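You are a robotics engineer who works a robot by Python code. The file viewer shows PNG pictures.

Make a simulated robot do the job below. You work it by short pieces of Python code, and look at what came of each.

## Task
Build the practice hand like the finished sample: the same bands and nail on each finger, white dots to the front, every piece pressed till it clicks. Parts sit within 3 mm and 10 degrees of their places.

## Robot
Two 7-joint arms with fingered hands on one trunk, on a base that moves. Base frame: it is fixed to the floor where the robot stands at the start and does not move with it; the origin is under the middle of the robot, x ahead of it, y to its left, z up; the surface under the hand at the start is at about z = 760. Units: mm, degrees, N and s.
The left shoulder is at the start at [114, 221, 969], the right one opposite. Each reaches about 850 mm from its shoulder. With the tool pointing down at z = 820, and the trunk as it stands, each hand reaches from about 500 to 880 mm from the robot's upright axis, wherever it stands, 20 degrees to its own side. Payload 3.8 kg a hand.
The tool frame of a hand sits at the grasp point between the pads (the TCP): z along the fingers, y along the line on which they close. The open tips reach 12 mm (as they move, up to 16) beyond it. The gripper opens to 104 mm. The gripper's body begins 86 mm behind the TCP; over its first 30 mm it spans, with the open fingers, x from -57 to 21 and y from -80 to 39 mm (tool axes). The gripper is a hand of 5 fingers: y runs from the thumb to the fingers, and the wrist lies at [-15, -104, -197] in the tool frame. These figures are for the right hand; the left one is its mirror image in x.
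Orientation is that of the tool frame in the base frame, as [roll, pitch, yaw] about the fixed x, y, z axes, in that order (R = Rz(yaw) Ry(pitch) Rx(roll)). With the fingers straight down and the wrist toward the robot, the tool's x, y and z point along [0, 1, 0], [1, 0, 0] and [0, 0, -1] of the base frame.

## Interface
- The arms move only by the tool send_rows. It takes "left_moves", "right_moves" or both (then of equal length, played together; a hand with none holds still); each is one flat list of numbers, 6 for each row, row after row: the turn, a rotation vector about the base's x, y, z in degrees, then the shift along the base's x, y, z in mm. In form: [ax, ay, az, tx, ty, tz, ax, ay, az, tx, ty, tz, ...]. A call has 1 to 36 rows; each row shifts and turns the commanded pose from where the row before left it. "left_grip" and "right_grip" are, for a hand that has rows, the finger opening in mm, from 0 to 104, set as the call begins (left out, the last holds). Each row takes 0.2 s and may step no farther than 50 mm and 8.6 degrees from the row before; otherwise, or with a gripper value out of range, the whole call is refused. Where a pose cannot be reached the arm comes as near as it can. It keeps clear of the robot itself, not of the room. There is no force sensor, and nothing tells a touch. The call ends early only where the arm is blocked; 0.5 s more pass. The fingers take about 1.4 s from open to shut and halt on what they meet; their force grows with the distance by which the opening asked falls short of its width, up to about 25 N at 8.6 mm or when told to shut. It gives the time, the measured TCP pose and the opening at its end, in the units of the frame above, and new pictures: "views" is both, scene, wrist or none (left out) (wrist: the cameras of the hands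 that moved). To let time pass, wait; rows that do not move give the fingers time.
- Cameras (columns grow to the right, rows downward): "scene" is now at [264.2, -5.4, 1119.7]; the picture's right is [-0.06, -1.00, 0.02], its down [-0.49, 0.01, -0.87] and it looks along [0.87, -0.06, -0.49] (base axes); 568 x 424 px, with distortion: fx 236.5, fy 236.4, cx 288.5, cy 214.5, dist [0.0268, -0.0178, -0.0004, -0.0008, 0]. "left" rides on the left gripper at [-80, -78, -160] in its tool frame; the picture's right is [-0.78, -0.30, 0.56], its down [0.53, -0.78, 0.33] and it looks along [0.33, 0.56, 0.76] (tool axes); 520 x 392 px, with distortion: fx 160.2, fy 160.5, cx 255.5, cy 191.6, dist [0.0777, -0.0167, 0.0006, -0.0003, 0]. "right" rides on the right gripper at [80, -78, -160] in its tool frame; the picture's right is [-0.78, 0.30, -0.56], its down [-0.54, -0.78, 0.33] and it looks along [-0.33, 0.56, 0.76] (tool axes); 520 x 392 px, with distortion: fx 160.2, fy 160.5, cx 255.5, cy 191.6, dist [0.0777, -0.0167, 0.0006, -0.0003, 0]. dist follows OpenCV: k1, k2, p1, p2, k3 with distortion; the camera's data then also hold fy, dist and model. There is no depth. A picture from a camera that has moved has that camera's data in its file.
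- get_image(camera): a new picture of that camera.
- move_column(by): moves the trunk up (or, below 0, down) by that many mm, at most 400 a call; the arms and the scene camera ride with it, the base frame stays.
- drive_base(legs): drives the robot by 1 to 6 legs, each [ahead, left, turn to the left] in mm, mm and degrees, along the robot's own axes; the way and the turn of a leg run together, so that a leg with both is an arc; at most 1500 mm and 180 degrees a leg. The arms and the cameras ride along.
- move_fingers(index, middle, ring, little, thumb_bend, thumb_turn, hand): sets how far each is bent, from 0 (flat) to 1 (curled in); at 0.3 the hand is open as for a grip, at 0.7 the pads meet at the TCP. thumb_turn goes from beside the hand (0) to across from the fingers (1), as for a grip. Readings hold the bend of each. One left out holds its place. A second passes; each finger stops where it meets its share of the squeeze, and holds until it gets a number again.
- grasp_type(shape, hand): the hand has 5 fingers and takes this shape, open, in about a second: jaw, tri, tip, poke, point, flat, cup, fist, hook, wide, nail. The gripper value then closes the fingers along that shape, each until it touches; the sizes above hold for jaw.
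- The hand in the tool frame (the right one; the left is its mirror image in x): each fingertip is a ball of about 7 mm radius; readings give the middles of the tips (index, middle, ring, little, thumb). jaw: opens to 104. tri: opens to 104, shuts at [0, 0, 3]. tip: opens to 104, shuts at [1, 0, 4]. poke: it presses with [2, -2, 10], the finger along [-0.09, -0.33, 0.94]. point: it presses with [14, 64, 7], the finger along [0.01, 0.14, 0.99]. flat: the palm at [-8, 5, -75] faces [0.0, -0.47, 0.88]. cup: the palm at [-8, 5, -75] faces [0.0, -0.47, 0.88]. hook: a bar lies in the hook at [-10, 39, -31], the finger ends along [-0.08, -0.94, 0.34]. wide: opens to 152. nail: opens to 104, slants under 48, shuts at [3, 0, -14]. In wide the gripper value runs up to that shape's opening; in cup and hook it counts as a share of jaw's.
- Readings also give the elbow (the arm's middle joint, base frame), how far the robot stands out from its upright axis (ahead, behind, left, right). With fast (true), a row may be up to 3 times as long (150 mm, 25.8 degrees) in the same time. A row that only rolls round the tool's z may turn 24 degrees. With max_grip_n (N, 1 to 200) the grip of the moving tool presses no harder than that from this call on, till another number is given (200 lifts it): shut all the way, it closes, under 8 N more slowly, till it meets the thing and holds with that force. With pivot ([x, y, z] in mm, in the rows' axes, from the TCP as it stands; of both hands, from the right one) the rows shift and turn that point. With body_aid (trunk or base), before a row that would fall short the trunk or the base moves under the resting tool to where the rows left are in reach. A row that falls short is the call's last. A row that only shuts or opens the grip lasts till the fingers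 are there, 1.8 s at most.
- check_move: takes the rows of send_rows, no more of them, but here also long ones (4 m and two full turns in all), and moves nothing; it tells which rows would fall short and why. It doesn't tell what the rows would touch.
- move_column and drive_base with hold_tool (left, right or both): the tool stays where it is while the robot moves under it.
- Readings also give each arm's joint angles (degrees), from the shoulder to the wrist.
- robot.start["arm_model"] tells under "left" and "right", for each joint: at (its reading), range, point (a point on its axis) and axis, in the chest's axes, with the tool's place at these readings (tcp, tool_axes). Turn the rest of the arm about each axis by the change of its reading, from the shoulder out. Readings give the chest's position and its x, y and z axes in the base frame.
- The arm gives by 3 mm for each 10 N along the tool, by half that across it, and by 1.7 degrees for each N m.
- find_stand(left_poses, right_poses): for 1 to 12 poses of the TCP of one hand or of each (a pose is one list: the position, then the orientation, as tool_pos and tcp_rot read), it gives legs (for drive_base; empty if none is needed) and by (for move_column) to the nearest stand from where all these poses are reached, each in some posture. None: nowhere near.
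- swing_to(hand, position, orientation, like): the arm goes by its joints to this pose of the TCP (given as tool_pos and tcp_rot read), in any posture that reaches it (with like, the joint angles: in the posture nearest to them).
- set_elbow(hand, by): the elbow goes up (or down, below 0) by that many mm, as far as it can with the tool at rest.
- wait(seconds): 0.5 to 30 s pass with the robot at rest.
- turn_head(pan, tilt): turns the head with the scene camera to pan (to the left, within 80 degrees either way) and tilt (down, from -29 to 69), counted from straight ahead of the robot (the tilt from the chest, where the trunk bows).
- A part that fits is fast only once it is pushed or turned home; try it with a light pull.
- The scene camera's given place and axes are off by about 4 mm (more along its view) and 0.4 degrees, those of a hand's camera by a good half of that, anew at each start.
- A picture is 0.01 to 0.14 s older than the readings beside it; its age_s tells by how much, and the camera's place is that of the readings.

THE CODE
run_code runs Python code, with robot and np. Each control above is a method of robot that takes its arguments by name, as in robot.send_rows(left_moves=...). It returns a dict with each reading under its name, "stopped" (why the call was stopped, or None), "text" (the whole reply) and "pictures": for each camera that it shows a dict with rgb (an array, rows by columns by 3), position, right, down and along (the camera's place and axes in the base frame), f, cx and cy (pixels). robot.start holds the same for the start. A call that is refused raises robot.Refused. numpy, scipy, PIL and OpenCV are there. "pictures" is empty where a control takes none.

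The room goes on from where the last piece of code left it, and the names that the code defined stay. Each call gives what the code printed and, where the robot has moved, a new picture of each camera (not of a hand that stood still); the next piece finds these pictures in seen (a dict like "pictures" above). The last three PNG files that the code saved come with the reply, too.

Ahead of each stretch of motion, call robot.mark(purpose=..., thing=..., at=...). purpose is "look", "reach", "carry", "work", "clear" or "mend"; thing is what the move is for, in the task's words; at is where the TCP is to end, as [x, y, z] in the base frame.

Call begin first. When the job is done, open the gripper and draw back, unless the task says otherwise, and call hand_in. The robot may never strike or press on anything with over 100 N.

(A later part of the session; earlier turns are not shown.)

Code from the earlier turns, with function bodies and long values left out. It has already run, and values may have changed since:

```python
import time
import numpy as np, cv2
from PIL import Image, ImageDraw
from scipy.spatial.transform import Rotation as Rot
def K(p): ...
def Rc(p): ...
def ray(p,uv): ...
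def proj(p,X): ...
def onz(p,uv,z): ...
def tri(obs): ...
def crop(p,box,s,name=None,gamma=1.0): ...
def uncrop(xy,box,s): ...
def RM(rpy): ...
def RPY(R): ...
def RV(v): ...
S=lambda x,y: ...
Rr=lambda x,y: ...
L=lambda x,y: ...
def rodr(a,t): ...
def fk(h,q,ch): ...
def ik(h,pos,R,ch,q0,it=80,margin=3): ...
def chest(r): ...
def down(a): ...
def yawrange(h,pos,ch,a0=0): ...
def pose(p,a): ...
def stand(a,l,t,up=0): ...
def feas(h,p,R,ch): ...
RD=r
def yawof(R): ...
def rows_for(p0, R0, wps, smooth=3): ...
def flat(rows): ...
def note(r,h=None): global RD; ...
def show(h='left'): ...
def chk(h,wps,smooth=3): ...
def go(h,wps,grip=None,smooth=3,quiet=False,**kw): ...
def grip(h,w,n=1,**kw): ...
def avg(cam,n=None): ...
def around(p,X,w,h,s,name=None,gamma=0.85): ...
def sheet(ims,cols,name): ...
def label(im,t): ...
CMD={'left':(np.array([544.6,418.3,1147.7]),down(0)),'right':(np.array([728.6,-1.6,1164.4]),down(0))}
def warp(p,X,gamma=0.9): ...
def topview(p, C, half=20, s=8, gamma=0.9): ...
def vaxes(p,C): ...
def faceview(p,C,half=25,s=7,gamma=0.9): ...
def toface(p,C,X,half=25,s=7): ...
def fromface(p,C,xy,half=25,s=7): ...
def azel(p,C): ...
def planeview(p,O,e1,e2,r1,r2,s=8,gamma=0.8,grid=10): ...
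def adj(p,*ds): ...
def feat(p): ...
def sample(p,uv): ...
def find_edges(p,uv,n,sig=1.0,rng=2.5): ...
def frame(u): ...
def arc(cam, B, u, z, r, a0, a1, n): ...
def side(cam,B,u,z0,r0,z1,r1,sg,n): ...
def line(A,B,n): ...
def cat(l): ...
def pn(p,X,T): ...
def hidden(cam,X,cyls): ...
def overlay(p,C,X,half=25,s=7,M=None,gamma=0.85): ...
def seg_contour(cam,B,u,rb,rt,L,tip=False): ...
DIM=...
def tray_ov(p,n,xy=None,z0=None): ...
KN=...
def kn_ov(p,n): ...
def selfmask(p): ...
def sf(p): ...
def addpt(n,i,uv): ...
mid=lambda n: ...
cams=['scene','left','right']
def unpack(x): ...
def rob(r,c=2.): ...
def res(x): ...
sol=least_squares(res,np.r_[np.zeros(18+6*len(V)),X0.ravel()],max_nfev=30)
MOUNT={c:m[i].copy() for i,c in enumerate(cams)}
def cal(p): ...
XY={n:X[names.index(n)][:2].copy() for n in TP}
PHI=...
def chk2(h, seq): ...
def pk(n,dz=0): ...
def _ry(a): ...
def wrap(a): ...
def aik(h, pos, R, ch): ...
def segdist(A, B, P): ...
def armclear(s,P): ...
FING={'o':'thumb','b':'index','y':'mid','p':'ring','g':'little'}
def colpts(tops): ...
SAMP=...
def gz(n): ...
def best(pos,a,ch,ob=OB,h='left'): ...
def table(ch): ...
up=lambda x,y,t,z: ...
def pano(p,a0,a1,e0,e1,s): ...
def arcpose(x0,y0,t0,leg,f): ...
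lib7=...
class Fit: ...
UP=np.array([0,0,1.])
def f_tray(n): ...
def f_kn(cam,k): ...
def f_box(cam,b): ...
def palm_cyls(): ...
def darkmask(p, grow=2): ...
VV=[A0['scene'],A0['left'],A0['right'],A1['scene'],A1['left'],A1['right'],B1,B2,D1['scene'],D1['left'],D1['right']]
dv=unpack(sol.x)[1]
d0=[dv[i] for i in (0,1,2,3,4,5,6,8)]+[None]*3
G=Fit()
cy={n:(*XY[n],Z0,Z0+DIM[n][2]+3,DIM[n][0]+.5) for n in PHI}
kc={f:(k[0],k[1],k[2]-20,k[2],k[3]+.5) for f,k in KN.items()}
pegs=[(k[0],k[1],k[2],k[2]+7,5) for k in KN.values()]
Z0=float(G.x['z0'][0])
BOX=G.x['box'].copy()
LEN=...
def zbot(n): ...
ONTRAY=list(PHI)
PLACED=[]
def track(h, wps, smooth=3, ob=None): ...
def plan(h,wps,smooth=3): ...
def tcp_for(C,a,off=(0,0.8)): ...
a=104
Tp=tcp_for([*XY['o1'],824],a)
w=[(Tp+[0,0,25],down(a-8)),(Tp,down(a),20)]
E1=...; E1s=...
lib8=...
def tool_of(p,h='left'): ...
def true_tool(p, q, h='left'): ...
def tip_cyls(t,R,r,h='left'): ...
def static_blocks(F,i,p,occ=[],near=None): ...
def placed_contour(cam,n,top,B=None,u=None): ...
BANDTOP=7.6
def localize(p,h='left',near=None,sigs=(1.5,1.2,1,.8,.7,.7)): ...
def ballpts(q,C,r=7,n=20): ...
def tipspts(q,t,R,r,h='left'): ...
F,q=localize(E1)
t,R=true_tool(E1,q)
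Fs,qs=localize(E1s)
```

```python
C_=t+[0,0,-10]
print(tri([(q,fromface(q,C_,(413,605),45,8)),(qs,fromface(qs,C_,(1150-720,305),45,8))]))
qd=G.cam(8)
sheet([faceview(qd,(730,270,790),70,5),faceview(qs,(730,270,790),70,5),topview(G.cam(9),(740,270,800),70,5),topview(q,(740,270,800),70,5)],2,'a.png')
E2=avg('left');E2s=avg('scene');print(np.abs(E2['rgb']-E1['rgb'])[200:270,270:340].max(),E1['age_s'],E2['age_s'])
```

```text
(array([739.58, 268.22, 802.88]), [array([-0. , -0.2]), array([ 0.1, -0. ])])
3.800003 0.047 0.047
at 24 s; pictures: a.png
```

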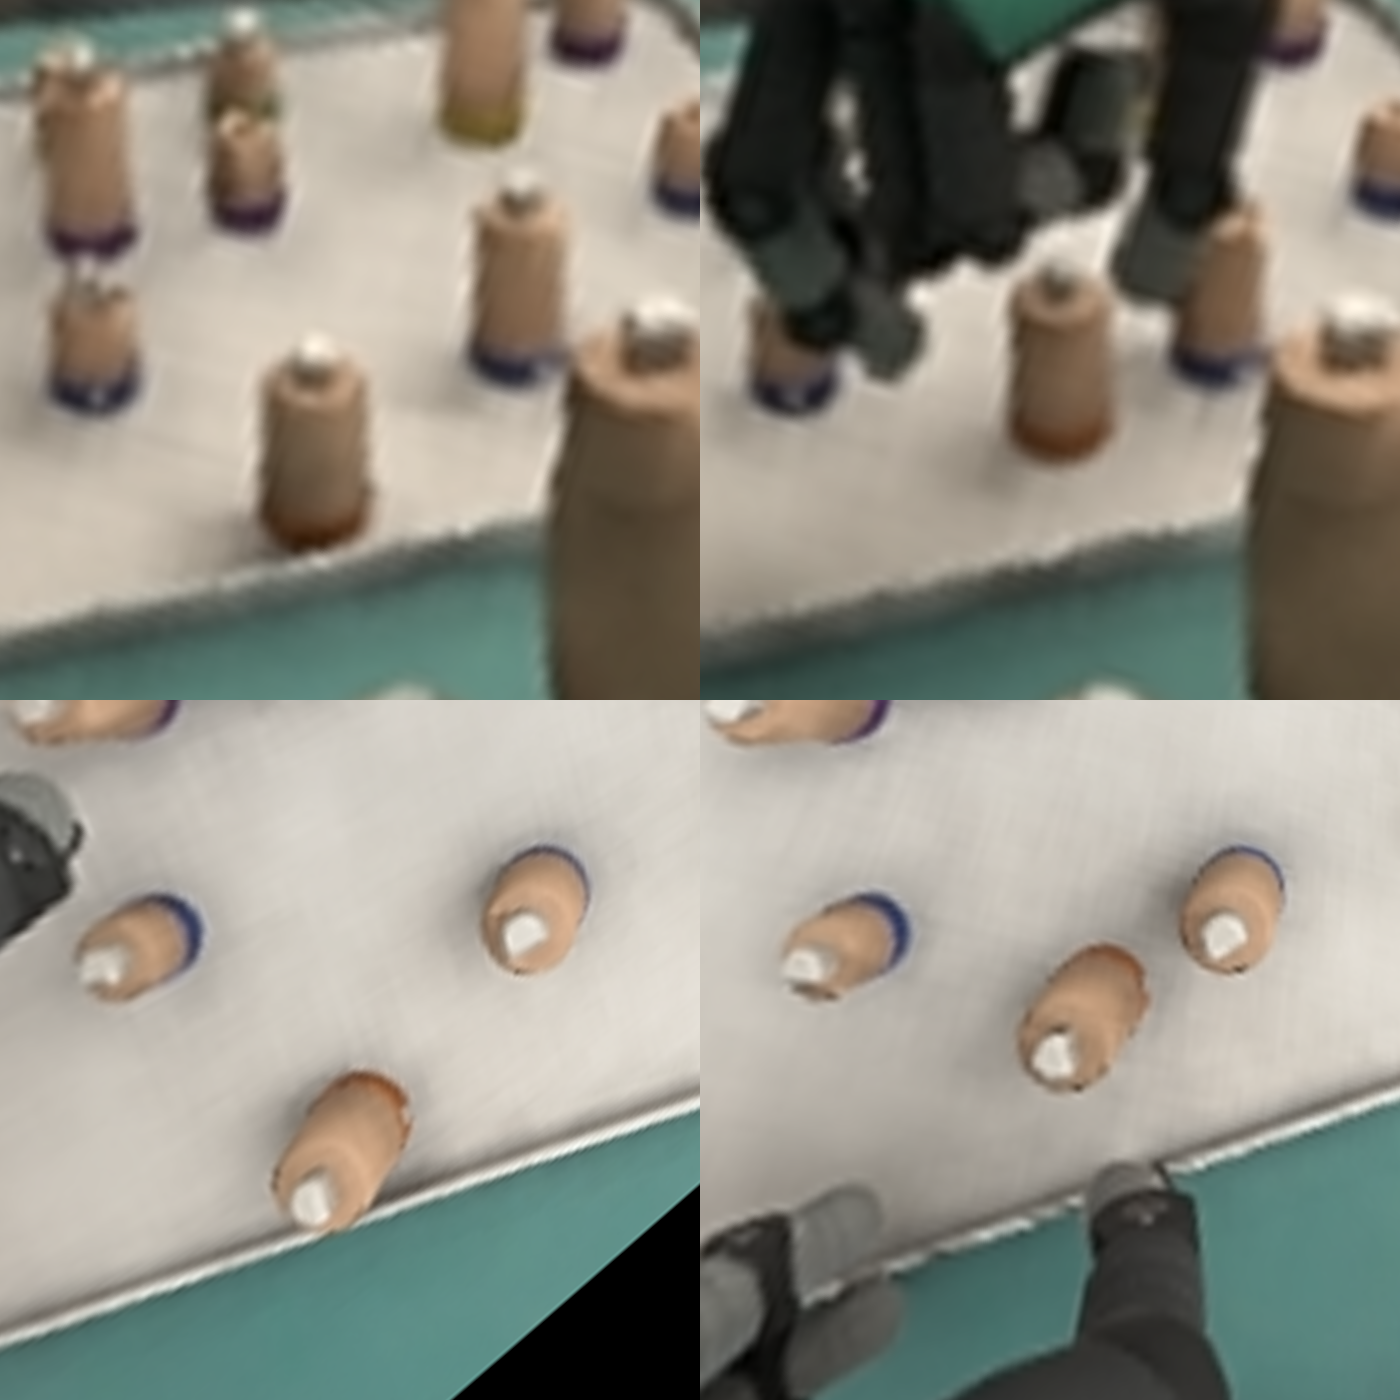

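```python
def refit_tray(n,pics,xy0=None):
    F=Fit();F.par('xy',XY[n] if xy0 is None else xy0,3);keep=list(ONTRAY);ONTRAY.remove(n)
    try:
        for p in pics:
            i=F.view(p);t,R=tool_of(p);oc=tip_cyls(t,R,p['read']);static_blocks(F,i,p,oc+[(*F.x['xy'],Z0,Z0+LEN[n]+5,DIM[n][0]+1)])
            F.add(i,lambda cam,xy:f_tray(n)(cam,xy,[Z0],DIM[n]),['xy'],oc+palm_cyls()+[(*XY[m],Z0,Z0+LEN[m]+3,DIM[m][0]+.5) for m in ONTRAY],selfmask(p) if p['cam']!='scene' else None,n)
    finally: ONTRAY[:]=keep
    F.solve();return F
F=refit_tray('o1',[E1,E1s],[739.6,268.2]);print(F.x['xy'],F.sd['xy']);XYold=XY['o1'].copy();XY['o1']=F.x['xy'].copy()
def unwrapband(q,B,n,a0,u=UP,half=75,s=3,z=(-3,13),sz=8):
    a,b,u=frame(u);th=np.radians(a0-half+(np.arange(2*half*s)+.5)/s);zz=z[1]-(np.arange(int((z[1]-z[0])*sz))+.5)/sz
    X=np.array(B,float)+(DIM[n][0]+.3)*(np.cos(th)[None,:,None]*a+np.sin(th)[None,:,None]*b)+zz[:,None,None]*u
    im=warp(q,X,0.8);d=ImageDraw.Draw(im)
    for k in range(int(np.ceil((a0-half)/10))*10,int(a0+half),10):
        x=(k-a0+half)*s;d.line([(x,0),(x,8)],fill=(255,0,0))
        if k%20==0: d.text((x-10,8),str(k%360),fill=(255,0,0),font_size=14)
    d.text((2,im.height-18),n+' az %.0f el %.0f'%azel(q,np.array(B,float)),fill=(255,0,0),font_size=15)
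    return im
Qs={'A1s':G.cam(3),'B1':G.cam(6),'B2':G.cam(7),'D1s':G.cam(8),'D1':G.cam(9),'E1':F.cam(0)}
ims=[unwrapband(Qs['E1'],[*XY['o1'],Z0],'o1',290),unwrapband(Qs['B2'],[*XYold,Z0],'o1',290),unwrapband(Qs['D1'],[*XYold,Z0],'o1',290)]
for n,v in [('b1','A1s'),('b2','A1s'),('b2','D1s'),('g2','B1'),('p3','B1'),('p1','B1'),('g3','E1'),('y2','E1'),('g1','D1s')]: ims.append(unwrapband(Qs[v],[*XY[n],Z0],n,PHI[n]))
sheet(ims,3,'a.png')
def pegtop(q,C,text,phi=None,half=10,s=14):
    im=topview(q,C,half,s,1.3);d=ImageDraw.Draw(im)
    if phi is not None:
        e=np.array([np.cos(np.radians(phi)),np.sin(np.radians(phi))]);t=np.array([-e[1],e[0]]);px=lambda v:((half-v[1])*s,(half-v[0])*s)
        for sg in(-1,1): d.line([px(2.6*e+sg*5*t),px(2.6*e+sg*9*t)],fill=(0,255,255))
    return label(im,text)
sheet([pegtop(Qs[v],[*XY[n],Z0+LEN[n]+6],n+' '+v,ph) for n,v,ph in [('o1','E1',268),('b1','E1',215),('b1','D1',215),('y1','E1',0),('y1','D1',0),('y2','E1',120),('y2','D1',120),('p2','D1',272),('g1','B1',156),('p1','B1',66),('g2','E1',105),('g2','B1',105),('b2','B1',205),('p1','E1',66),('p2','B2',272)]],5,'b.png')
```

```text
[739.63 267.94] [0.21 0.16]
at 24 s; pictures: a.png, b.png
```

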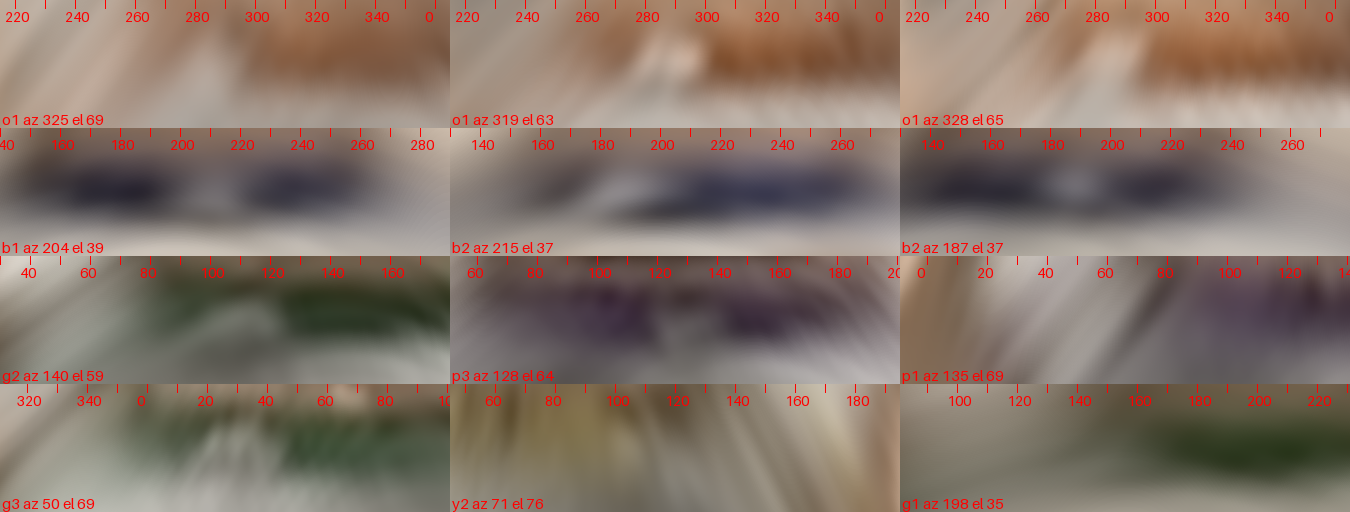

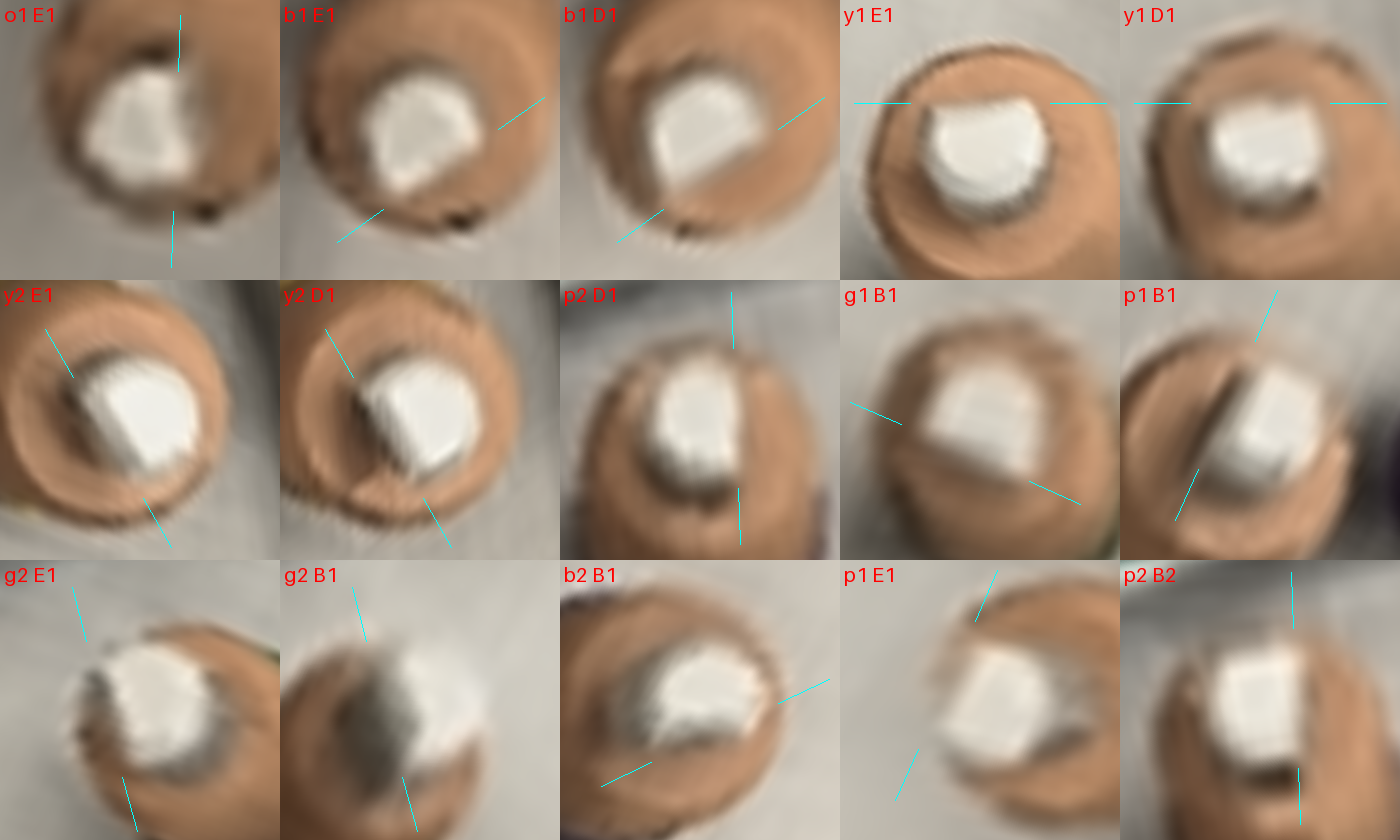

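```python
PHI.update({'o1':283,'b1':210,'b2':188,'g2':110,'p3':130,'p1':64,'g3':32,'y2':122,'g1':155,'y1':2,'p2':270})
ERR=np.array([0.7,1.0,-0.3])
a=92;Tp=tcp_for([*XY['o1'],791.5],a)-ERR
w=[(np.r_[Tp[:2],826],down(a),20,6),(np.r_[Tp[:2],820],down(a),5),(Tp,down(a),12)]
robot.mark(purpose="reach",thing="orange base segment of the thumb",at=list(map(float,Tp)))
if plan('left',w):
    go('left',w,grip=32)
    E3=avg('left');E3s=avg('scene')
    F=refit_tray('o1',[E3,E3s]);q=F.cam(0);qs=F.cam(1);t,R=true_tool(E3,q);print(F.x['xy'],F.sd['xy'],t-CMD['left'][0],'piece in tool',R.T@(np.r_[F.x['xy'],Z0]-t))
    sheet([overlay(c,t+[0,0,-5],np.vstack([tipspts(c,t,R,RD)]+[b['X'] for b in F.blocks if b['tag']=='o1' and b['i']==i]),40,8) for i,c in enumerate((q,qs))],2,'a.png')
```

```text
8 rows: every row is in reach
   model: arm clearance 71, ik err 0.1, q end [ -25.  139.   24.   83.  115. -100.  159.] elbow [ 578.  430. 1107.]
left t 26.3 pos [738.3 266.6 791.8] yaw 92.1 err [-0.66  0.46  0.  ] rot [-0.1 -0.1  0.1] open 30.8 stopped None
   q [-25.9, 137.1, 26.6, 83.0, 113.1, -101.6, 159.7] elbow [580.2, 435.9, 1099.7] chest [125.3, 347.1, 983.8]
   tips [[-8.8, 23.6, 3.9], [9.3, 23.0, 3.8], [24.3, -6.6, -54.9], [35.6, -8.3, -62.4], [-0.3, -24.0, 2.8]] [0.57, 0.57, 0.95, 0.96, 0.58, 1.0]
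[740.23 267.93] [0.7  0.26] [ 1.61  0.82 -1.1 ] piece in tool [ 0.42  1.03 28.8 ]
at 26 s; pictures: scene, left, a.png
```

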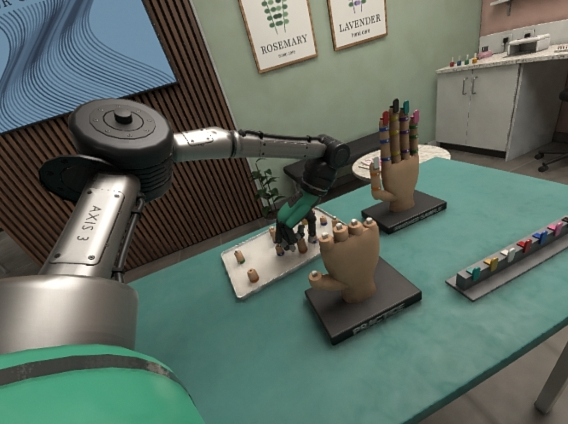

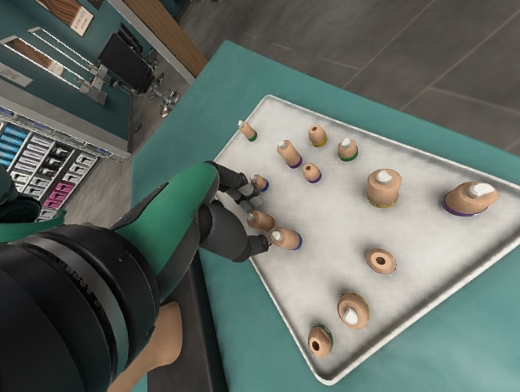

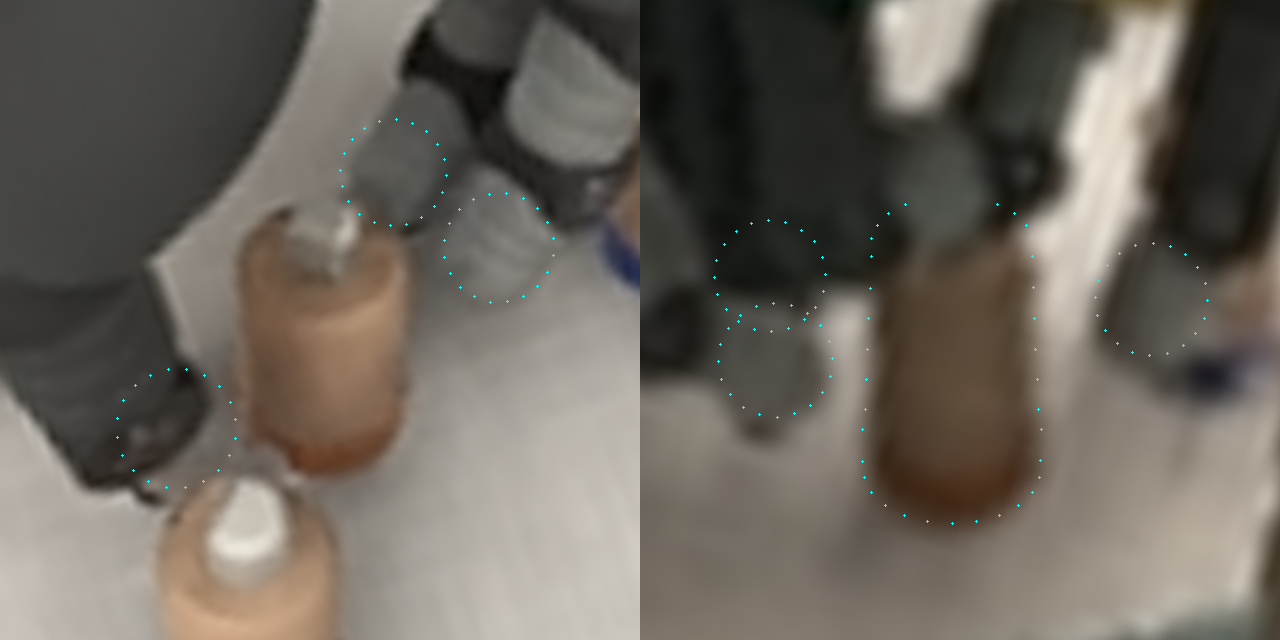

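```python
grip('left',0,max_grip_n=7)
E4=avg('left');E4s=avg('scene')
F=refit_tray('o1',[E4,E4s]);q=F.cam(0);qs=F.cam(1);t,R=true_tool(E4,q);print(F.x['xy'],F.sd['xy'],t-CMD['left'][0],'piece in tool',R.T@(np.r_[F.x['xy'],Z0]-t))
sheet([overlay(c,t+[0,0,-5],np.vstack([tipspts(c,t,R,RD)]+[b['X'] for b in F.blocks if b['tag']=='o1' and b['i']==i]),40,8) for i,c in enumerate((q,qs))],2,'a.png')
```

```text
left t 28.2 pos [738.7 266.8 790.9] yaw 92.1 err [-0.26  0.66 -0.9 ] rot [-0.09 -0.2   0.1 ] open 12.8 stopped None
   q [-25.7, 136.9, 26.5, 83.3, 113.0, -101.6, 159.9] elbow [581.1, 436.3, 1102.1] chest [125.1, 347.2, 983.8]
   tips [[-9.5, 12.2, 4.1], [8.7, 14.3, 4.4], [24.2, -7.4, -63.4], [36.0, -7.0, -67.8], [0.5, -15.0, 2.6]] [0.65, 0.64, 1.0, 1.0, 0.64, 1.0]
[738.49 268.55] [0.68 0.36] [ 1.48 -0.08 -1.22] piece in tool [ 2.    2.6  28.66]
at 28 s; pictures: scene, left, a.png
```

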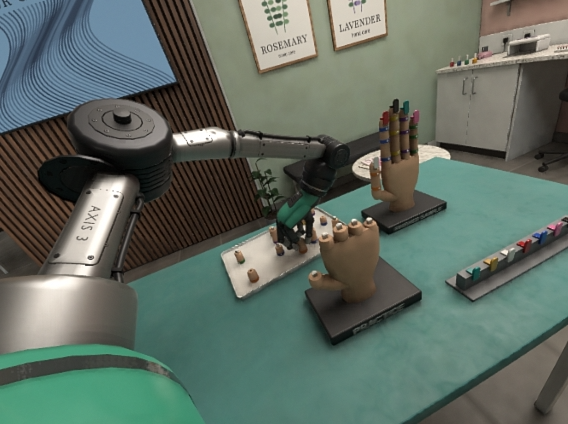

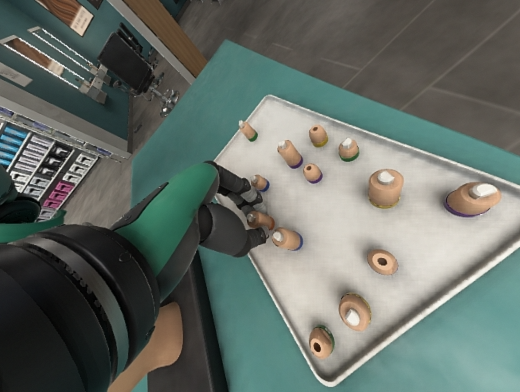

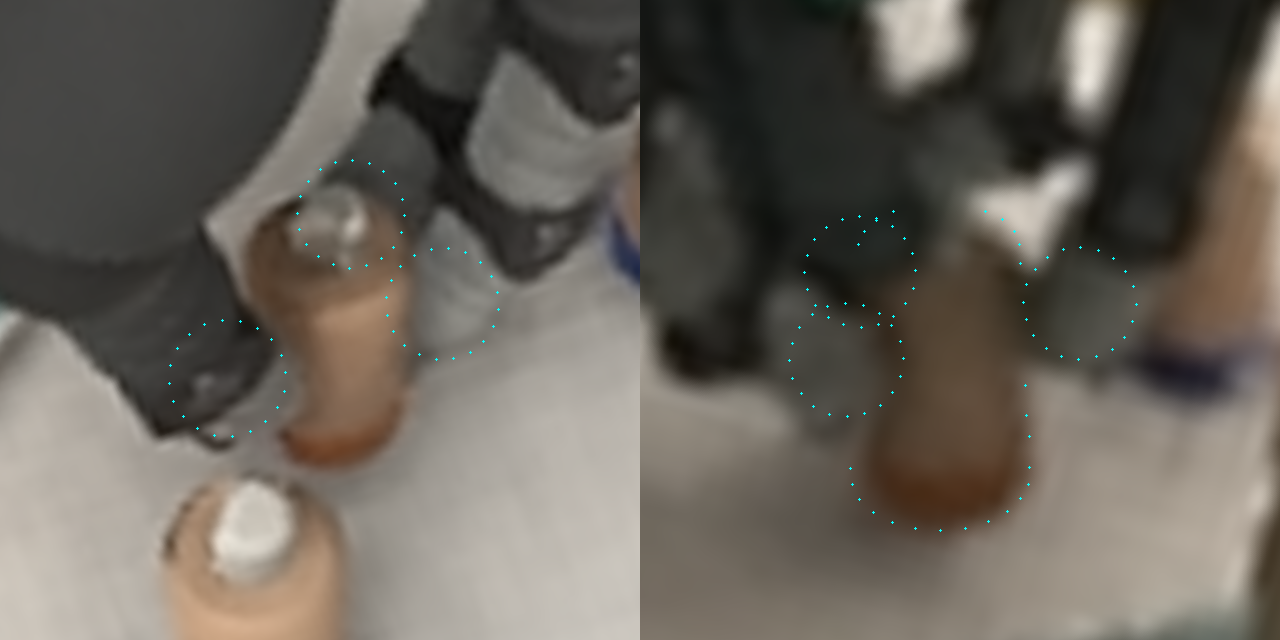

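```python
FRONT=191.8
inh=np.array([1.0,1.2,28.7]);a=92+FRONT-283
k=KN['thumb'];Th=np.array([k[0],k[1],k[2]+14])-down(a)@inh
p0=CMD['left'][0]
w=[(p0+[0,0,12],down(92),8),(p0+[0,0,65],down(92),28),((610,295,945),down(15)),(Th+[0,6,35],down(a),30),(Th,down(a),15)]
robot.mark(purpose="carry",thing="orange base segment to the thumb",at=list(map(float,Th-[0,0,14])))
if plan('left',w):
    go('left',w,max_grip_n=25)
    E5=avg('left');E5s=avg('scene')
    t,R=tool_of(E5)
    sheet([faceview(cal(p),t+[0,0,-22],45,8,gamma=0.75) for p in (E5,E5s)],2,'a.png')
```

```text
20 rows: every row is in reach
   model: arm clearance 71, ik err 3.5, q end [ 16. 118.  33. 142.  94. -97. 111.] elbow [ 539.  586. 1116.]
left t 32.6 pos [548.1 262.  896.3] yaw 0.8 err [-0.98  1.78 -1.1 ] rot [-0.3  0.2 -0. ] open 9.8 stopped None
   q [25.8, 124.2, 23.3, 143.6, 96.6, -89.3, 110.9] elbow [509.8, 594.5, 1147.2] chest [125.0, 347.4, 984.4]
   tips [[-9.5, 12.2, 4.1], [10.5, 13.7, 4.3], [25.2, -3.4, -65.1], [37.4, -5.8, -69.7], [0.3, -13.1, 3.1]] [0.66, 0.65, 1.0, 1.0, 0.65, 1.0]
at 33 s; pictures: scene, left, a.png
```

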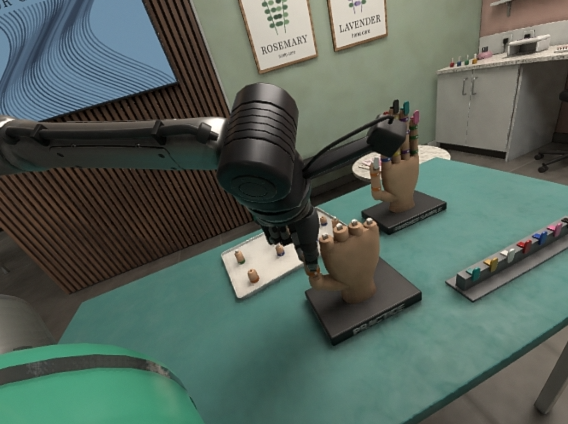

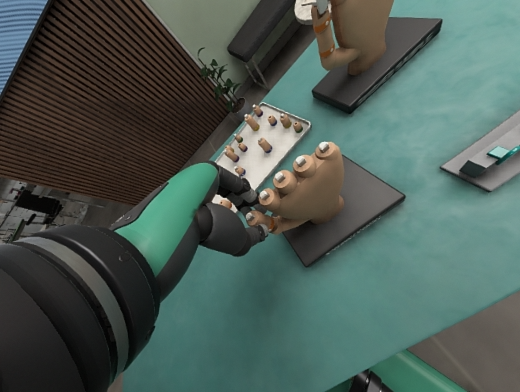

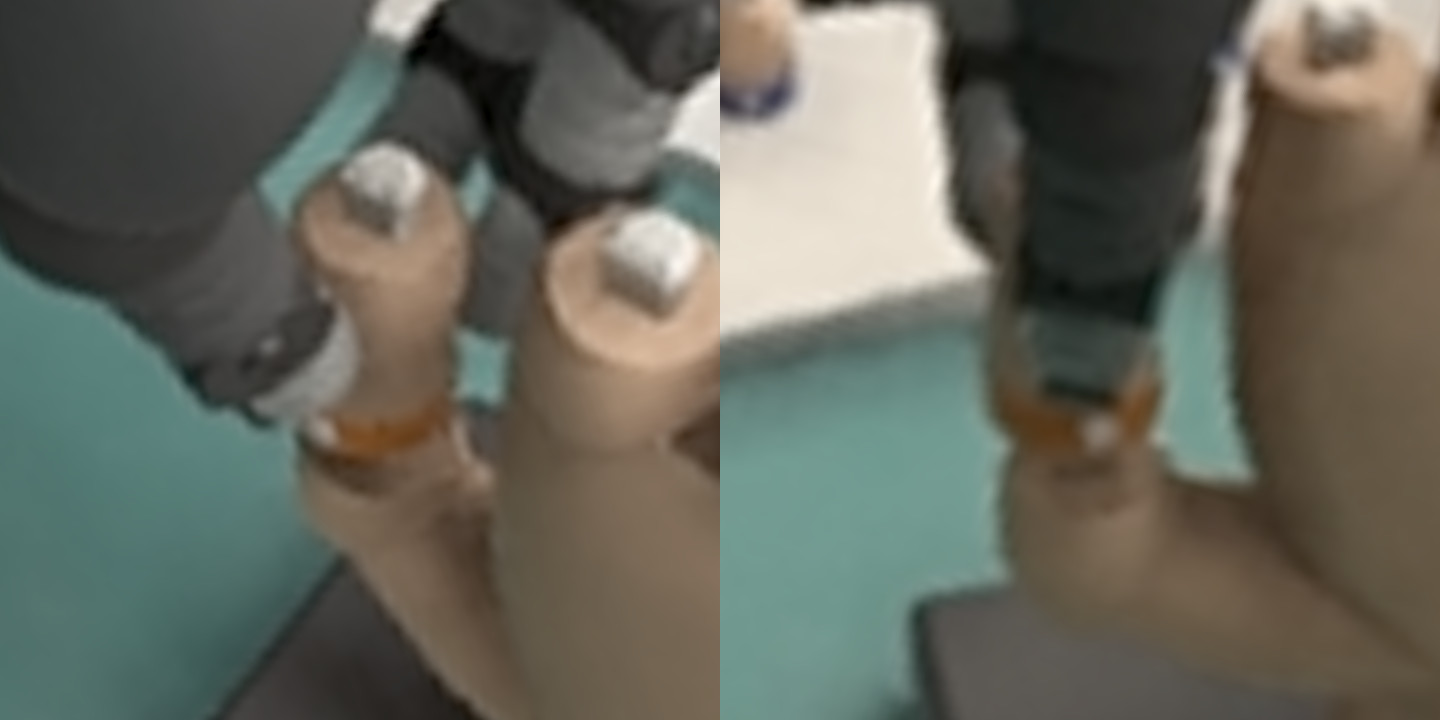

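```python
ONTRAY.remove('o1')
lib9=r'''
def axis(x): u=np.array([np.tan(np.radians(x[3])),np.tan(np.radians(x[4])),1.]);return u/np.linalg.norm(u)
def greymask(p):
    # pixels of the robot's own grey and black fingers
    a=np.asarray(p['rgb'],np.float32);lab=cv2.cvtColor(cv2.GaussianBlur(a,(0,0),0.5)/255,cv2.COLOR_RGB2Lab);return np.hypot(lab[...,1],lab[...,2])<5
def fit_held(n,pics,B0,tilt0=(0,0),sigB=(2,2,1.0),sigs=(2,1.6,1.3,1,.8,.7,.7,.7),h='left'):
    F=Fit();F.par('B',[*B0,*tilt0],np.array([*sigB,4,4]))
    col=[(k[0],k[1],k[2]-20,max([k[2]]+[zbot(m)+LEN[m] for m in PLACED if FING[m[0]]==f]),k[3]+.5) for f,k in KN.items()]
    for p in pics:
        i=F.view(p);t,R=tool_of(p,h);oc=tip_cyls(t,R,p['read'],h);me=[(B0[0],B0[1],B0[2],B0[2]+LEN[n],DIM[n][0]+.7)]
        static_blocks(F,i,p,oc+me,None)
        mk=np.full(p['rgb'].shape[:2],255,np.uint8)
        pg=[(B0[0],B0[1],B0[2]+LEN[n],B0[2]+LEN[n]+7,5.2)] if n[1]!='3' else []
        oc2=[(c[0],c[1],c[2],c[3],c[4]-.8) for c in oc]
        F.add(i,lambda cam,x:placed_contour(cam,n,True,x[:3],axis(x)),['B'],oc2+pg+col+[(c[0],c[1],c[3],c[3]+7,4.5) for c in col]+palm_cyls(),None,'held')
    F.solve(sigs);return F
def report(F,n,half=32,sc=10,name='a.png'):
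    x=F.x['B'];k=KN[FING[n[0]]];u=axis(x)
    print('held',n,'bottom-target',x[:3]-[k[0],k[1],zbot(n)],'tilt',x[3:],'sd',F.sd['B'])
    for i,p in enumerate(F.views):
        print('  view',p['cam'],F.x['v%d'%i],end=' ')
        if p['cam']!='scene':
            t,R=true_tool(p,F.cam(i),p['cam']);print('tool-cmd',t-p['cmd'][p['cam']][0],'in tool',R.T@(x[:3]-t),end='')
        print()
    ims=[F.ov(i,x[:3]+u*12,half,sc) for i in range(len(F.views))]
    ub=[unwrapband(F.cam(i),x[:3],n,FRONT,u,half=64,s=5) for i in range(len(F.views))]
    o=Image.new('RGB',(ims[0].width*len(ims),ims[0].height+ub[0].height))
    for i in range(len(ims)): o.paste(ims[i],(i*ims[0].width,0));o.paste(ub[i],(i*ims[0].width,ims[0].height))
    o.save(name)
'''
open('lib9.py','w').write(lib9); exec(lib9)
t,R=tool_of(E5)
F=fit_held('o1',[E5,E5s],t+R@inh);report(F,'o1')
print(chk2('left',[(CMD['left'][0]-[0,0,18],0.8)]))
```

```text
held o1 bottom-target [-1.67  1.24 12.67] tilt [0.44 2.69] sd [0.42 0.23 0.53 0.72 0.77]
  view left [-0.63  1.01 -1.41 -0.03  0.05 -0.16] tool-cmd [-2.53  2.17 -0.17] in tool [ 0.27  2.16 29.85]
  view scene [-0.17 -0.29 -0.84 -0.02  0.01 -0.04] 
1 rows: left hand would fall short: row 1 (row 1: joint 4 at its end (1 is at the shoulder); short by 10.0 mm and 0.0 degrees; the last pose is in reach with the trunk moved by -50.0 mm; with body_aid the robot looks for a place from which the rows are in reach)
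at 33 s; pictures: scene, a.png
```

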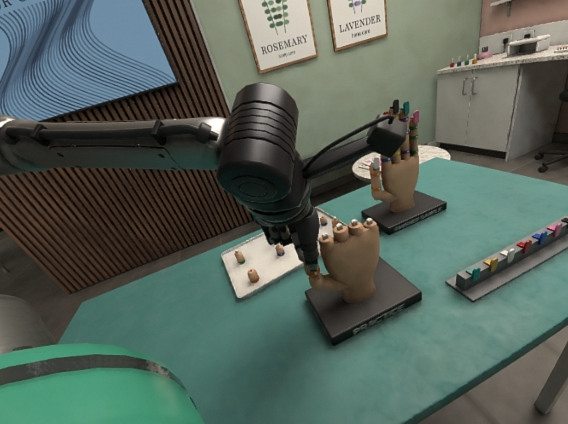

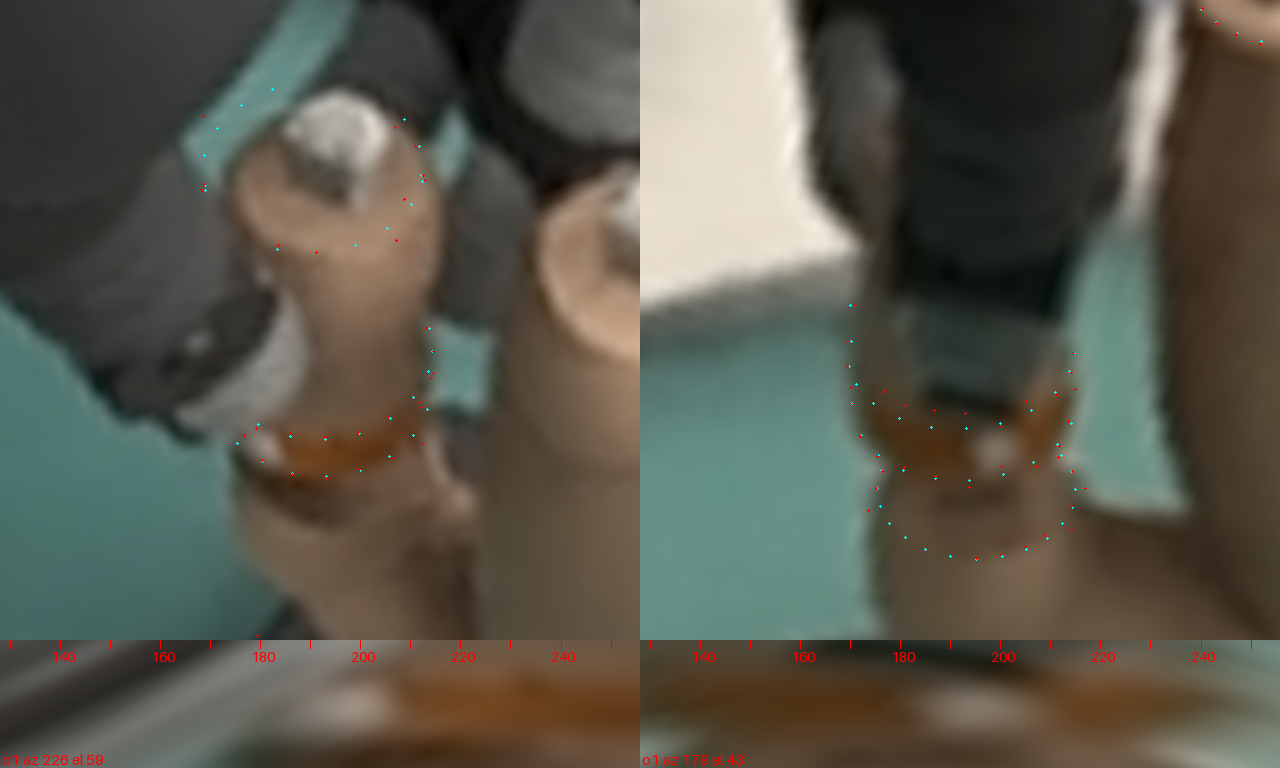

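```python
robot.mark(purpose="carry",thing="orange base segment to the thumb",at=[549,260,883])
r=robot.drive_base(legs=[[-22,0,0]],hold_tool='left');note(r);show();print(RD['robot x, y, heading'])
E6=avg('left');E6s=avg('scene')
lib10=r'''
def side(cam,B,u,z0,r0,z1,r1,sg,n):
    a,b,u=frame(u);zs=np.linspace(z0,z1,n);rs=np.linspace(r0,r1,n);k=(r1-r0)/(z1-z0)
    d=cam-B;az=np.arctan2(d@b,d@a);h=np.hypot(d@a,d@b)
    t=az+sg*np.arccos(np.clip((r0+k*(d@u-z0))/h,-1,1));e=np.cos(t)*a+np.sin(t)*b
    return B+zs[:,None]*u+rs[:,None]*e,np.tile(sg*(u+k*e),(n,1))
HUE={'s':60,'o':58,'b':285,'y':92,'p':318,'g':140}
def colorok(lab,c):
    ch=np.hypot(lab[...,1],lab[...,2]);hu=np.degrees(np.arctan2(lab[...,2],lab[...,1]))
    return np.clip((ch-3)/5,0,1)*np.exp(-(wrap(hu-HUE[c])/(32 if c in'so' else 50))**4)
def edge_profile(p,uv,n,cls,rng):
    s=np.arange(-rng-1.25,rng+1.26,0.125);t=np.c_[-n[:,1],n[:,0]]
    pr=np.mean([sample(p,uv[:,None]+s[None,:,None]*n[:,None]+k*t[:,None]) for k in(-.5,0,.5)],0)
    g=np.linalg.norm(pr[:,14:-6]-pr[:,6:-14],axis=2);ss=s[10:-10];ins=pr[:,20:]
    if cls is not None:
        w=np.ones_like(g)
        for c in set(cls):
            if c!='-': m=np.array([x==c for x in cls]);w[m]=colorok(ins[m],c)
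    else: w=np.ones_like(g)
    return ss,g,w
def find_edges(p,uv,n,sig=1.0,rng=2.5,cls=None):
    ss,g,w=edge_profile(p,uv,n,cls,rng)
    pk=(g[:,1:-1]>=g[:,:-2])&(g[:,1:-1]>=g[:,2:])
    sc=np.where(pk,np.sqrt(g[:,1:-1])*w[:,1:-1]*np.exp(-ss[1:-1]**2/2/sig**2),0);i=sc.argmax(1)+1;k=np.arange(len(uv))
    a,b,c=g[k,i-1],g[k,i],g[k,i+1];off=ss[i]+0.125*np.clip(0.5*(a-c)/(a-2*b+c-1e-9),-1,1)
    H,W=p['rgb'].shape[:2];ok=(sc.max(1)>0)&(uv[:,0]>3)&(uv[:,0]<W-4)&(uv[:,1]>3)&(uv[:,1]<H-4)&(w[k,i]>.3)
    return uv+off[:,None]*n,np.where(ok,b,0)
def piece_contour(cam,n,top,B,u):
    rb,rt,L=DIM[n];L=LEN[n];c=n[0]
    l=[(arc(cam,B,u,0.6,rb,-75,75,11),c),(arc(cam,B,u,BANDTOP,rb,-70,70,9),'s')]
    for sg in(-1,1):
        l.append((side(cam,B,u,2.5,rb,6,rb,sg,2),c))
        if n[1]!='3': l.append((side(cam,B,u,10,rb-.4,L-3,rt,sg,max(3,int(L/4.5))),'s'))
    if top and n[1]!='3': l.append((arc(cam,B,u,L-.6,rt,70,290,16),'s'));l.append((arc(cam,B,u,L-.4,rt-.2,-55,55,5),'s'))
    if top and n[1]=='3': l.append((arc(cam,B,u,L-.2,2.5,0,324,10),'-'))
    X,T=cat([a for a,b in l]);return X,T,''.join(b*len(a[0]) for a,b in l)
def placed_contour(cam,n,top,B=None,u=None):
    k=KN[FING[n[0]]];return piece_contour(cam,n,top,np.array([k[0],k[1],zbot(n)]) if B is None else B,UP if u is None else u)
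def f_kn(cam,k): return (*arc(cam,k[:3],UP,-.4,k[3],0,345,24),'s'*24)
'''
open('lib10.py','w').write(lib10); exec(lib10)
lib7=lib7.replace("X,T=b['f'](q['position'],*a)\n","o_=b['f'](q['position'],*a);X,T=o_[:2];cls=o_[2] if len(o_)>2 else None\n").replace("max(1.5,2*sg));ok","max(1.5,2*sg),cls);ok").replace("b['M']=M[ok];b['r']=r","b['M']=M[ok];b['r']=r;b['score']=(np.sqrt(st[ok])*np.exp(-r*r/.32)).sum()").replace("b['r']=np.zeros(0)\n","b['r']=np.zeros(0);b['score']=0\n").replace("uv=np.nan_to_num(uv);","uv=np.clip(np.nan_to_num(uv),-1e4,1e4);")
open('lib7.py','w').write(lib7); exec(lib7); exec(lib10)
def best_held(n,pics,B0,tilts=((0,0),(3,0),(-3,0),(0,3),(0,-3)),hg=20,**kw):
    res=[]
    for tl in tilts:
        F=fit_held(n,pics,np.array(B0)-np.r_[np.tan(np.radians(tl))*hg,0],tl,**kw);sc=sum(b['score'] for b in F.blocks if b['tag']=='held');res.append((sc,F))
        k=KN[FING[n[0]]];print('   start',tl,'score %.0f'%sc,F.x['B']-[k[0],k[1],zbot(n),0,0])
    return max(res,key=lambda r:r[0])[1]
t,R=tool_of(E6)
F=best_held('o1',[E6,E6s],t+R@np.array([0.3,2,29.5]));report(F,'o1')
```

```text
left t 34.1 pos [547.7 262.5 896.6] yaw 1.0 err [-1.38  2.28 -0.8 ] rot [-0.4   0.19  0.2 ] open 11.0 stopped None
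   q [21.1, 127.0, 24.7, 139.6, 95.6, -86.8, 110.3] elbow [497.7, 597.1, 1155.0] chest [108.3, 365.4, 985.8]
   tips [[-8.0, 11.1, 4.1], [13.8, 13.1, 2.9], [25.2, -3.4, -65.1], [37.4, -5.8, -69.7], [1.2, -13.4, 2.4]] [0.66, 0.66, 1.0, 1.0, 0.65, 1.0]
[65.3, 425.5, -50.7]
   start (0, 0) score 158 [-1.27  3.89 12.3   0.96 -3.91]
   start (3, 0) score 162 [-1.46  3.84 12.37  1.17 -3.89]
   start (-3, 0) score 160 [-1.05  3.92 12.63 -2.   -4.19]
   start (0, 3) score 158 [-1.28  3.84 12.28  1.02 -3.7 ]
   start (0, -3) score 155 [-1.28  3.93 12.31  0.92 -4.11]
held o1 bottom-target [-1.46  3.84 12.37] tilt [ 1.17 -3.89] sd [0.39 0.22 0.45 0.71 0.63]
  view left [-0.7   0.89 -1.48 -0.06  0.06 -0.13] tool-cmd [-2.94  2.67  0.23] in tool [ 2.4   2.83 30.53]
  view scene [-0.4  -0.04 -0.96  0.01  0.03 -0.08]
at 34 s; pictures: scene, right, a.png
```

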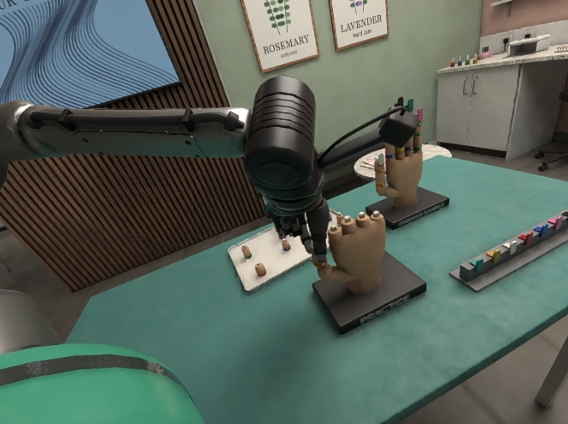

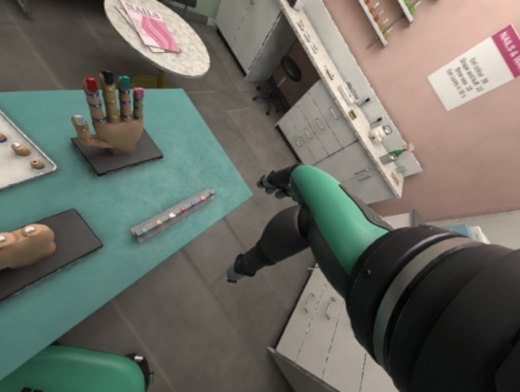

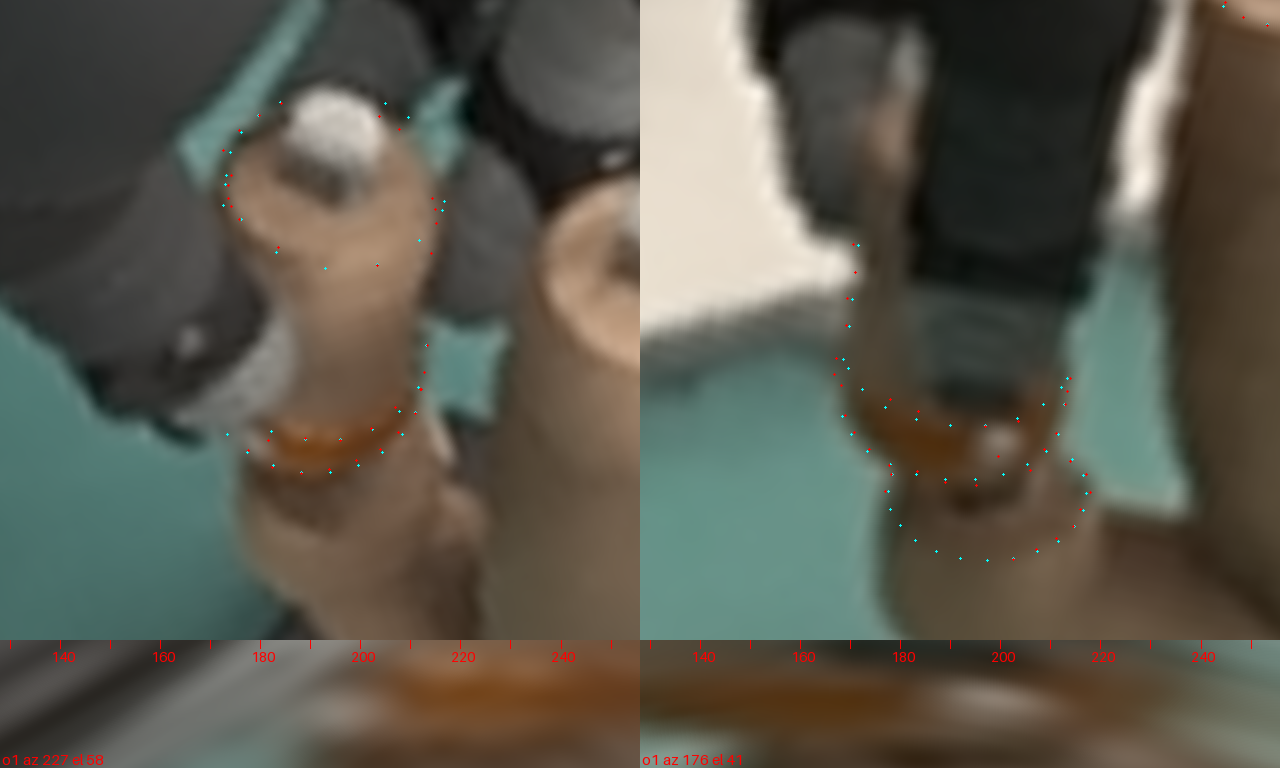

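```python
lib11=r'''
def correct(F,n,phi,dz,frac=1.0,extra=(0,0),h='left',tiltfrac=None):
    # commanded pose that puts the held piece upright, dot to the front, its bottom dz over its seat
    x=F.x['B'];k=KN[FING[n[0]]];u=axis(x);i=[j for j,p in enumerate(F.views) if p['cam']==h][0];t,R=true_tool(F.views[i],F.cam(i),h)
    rv=np.cross(u,UP)*(frac if tiltfrac is None else tiltfrac);dR=RV([0,0,wrap(FRONT-phi)])@Rot.from_rotvec(rv).as_matrix()
    Bn=np.array([k[0]+extra[0],k[1]+extra[1],zbot(n)+dz]);Bn[:2]=x[:2]+frac*(Bn[:2]-x[:2])
    tn=Bn+dR@(t-x[:3]);c=F.views[i]['cmd'][h]
    return c[0]+tn-t,dR@c[1]
def shots(h='left'): return [avg(h),avg('scene')]
def held_guess(F,p,h='left'):
    i=[j for j,v in enumerate(F.views) if v['cam']==h][0];v=F.views[i];t,R=true_tool(v,F.cam(i),h);c0=v['cmd'][h];c1=p['cmd'][h]
    dR=c1[1]@c0[1].T;x=F.x['B'];B=t+c1[0]-c0[0]+dR@(x[:3]-t);u=dR@axis(x)
    return B,np.degrees(np.arctan(u[:2]/u[2]))
def refit(F,n,pics,spread=2.5,**kw):
    B,tl=held_guess(F,pics[0]);hg=18
    return best_held(n,pics,B+np.r_[np.tan(np.radians(tl))*hg,0],[np.round(tl+d,1) for d in((0,0),(spread,0),(-spread,0),(0,spread),(0,-spread))],hg,**kw)
'''
open('lib11.py','w').write(lib11); exec(lib11)
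p1_,R1=correct(F,'o1',197,10.5,0.75);print(p1_-CMD['left'][0],RPY(R1))
w=[(p1_,R1,4,3)]
if plan('left',w,2):
    go('left',w,smooth=2,max_grip_n=12)
    E7=shots();F=refit(F,'o1',E7);report(F,'o1')
```

```text
[ 0.59 -1.03 -1.84] [179.16   2.93  85.58]
4 rows: every row is in reach
   model: arm clearance 162, ik err 0.1, q end [ 24. 122.  21. 142.  91. -85. 107.] elbow [ 503.  613. 1137.]
left t 35.2 pos [548.2 260.6 894.9] yaw -4.2 err [-1.47  1.41 -0.66] rot [-0.57 -0.02  0.12] open 10.4 stopped None
   q [25.7, 121.3, 21.0, 142.9, 90.6, -85.3, 107.2] elbow [501.6, 615.8, 1133.2] chest [108.7, 365.2, 985.7]
   tips [[-9.0, 11.6, 3.5], [8.3, 14.5, 3.7], [25.1, -3.2, -65.1], [36.7, -5.6, -71.2], [1.6, -15.1, 2.9]] [0.66, 0.64, 1.0, 1.0, 0.65, 1.0]
   start [ 0.2 -1. ] score 135 [-0.53 -0.38 11.27 -4.3  -0.35]
   start [ 2.7 -1. ] score 118 [-0.94 -0.41 10.96 -0.43  1.1 ]
   start [-2.3 -1. ] score 136 [-0.3  -0.32 11.27 -4.69 -0.48]
   start [0.2 1.5] score 141 [-0.57 -0.46 11.18 -3.76  0.47]
   start [ 0.2 -3.5] score 139 [-0.56 -0.33 11.34 -4.52 -0.61]
held o1 bottom-target [-0.57 -0.46 11.18] tilt [-3.76  0.47] sd [0.44 0.23 0.56 0.78 0.74]
  view left [-0.35  2.16 -1.61 -0.12  0.02 -0.1 ] tool-cmd [-4.24  2.63 -0.19] in tool [ 1.1   3.92 29.53]
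  view scene [-0.16 -0.13 -0.84 -0.    0.01 -0.06]
at 35 s; pictures: scene, left, a.png
```

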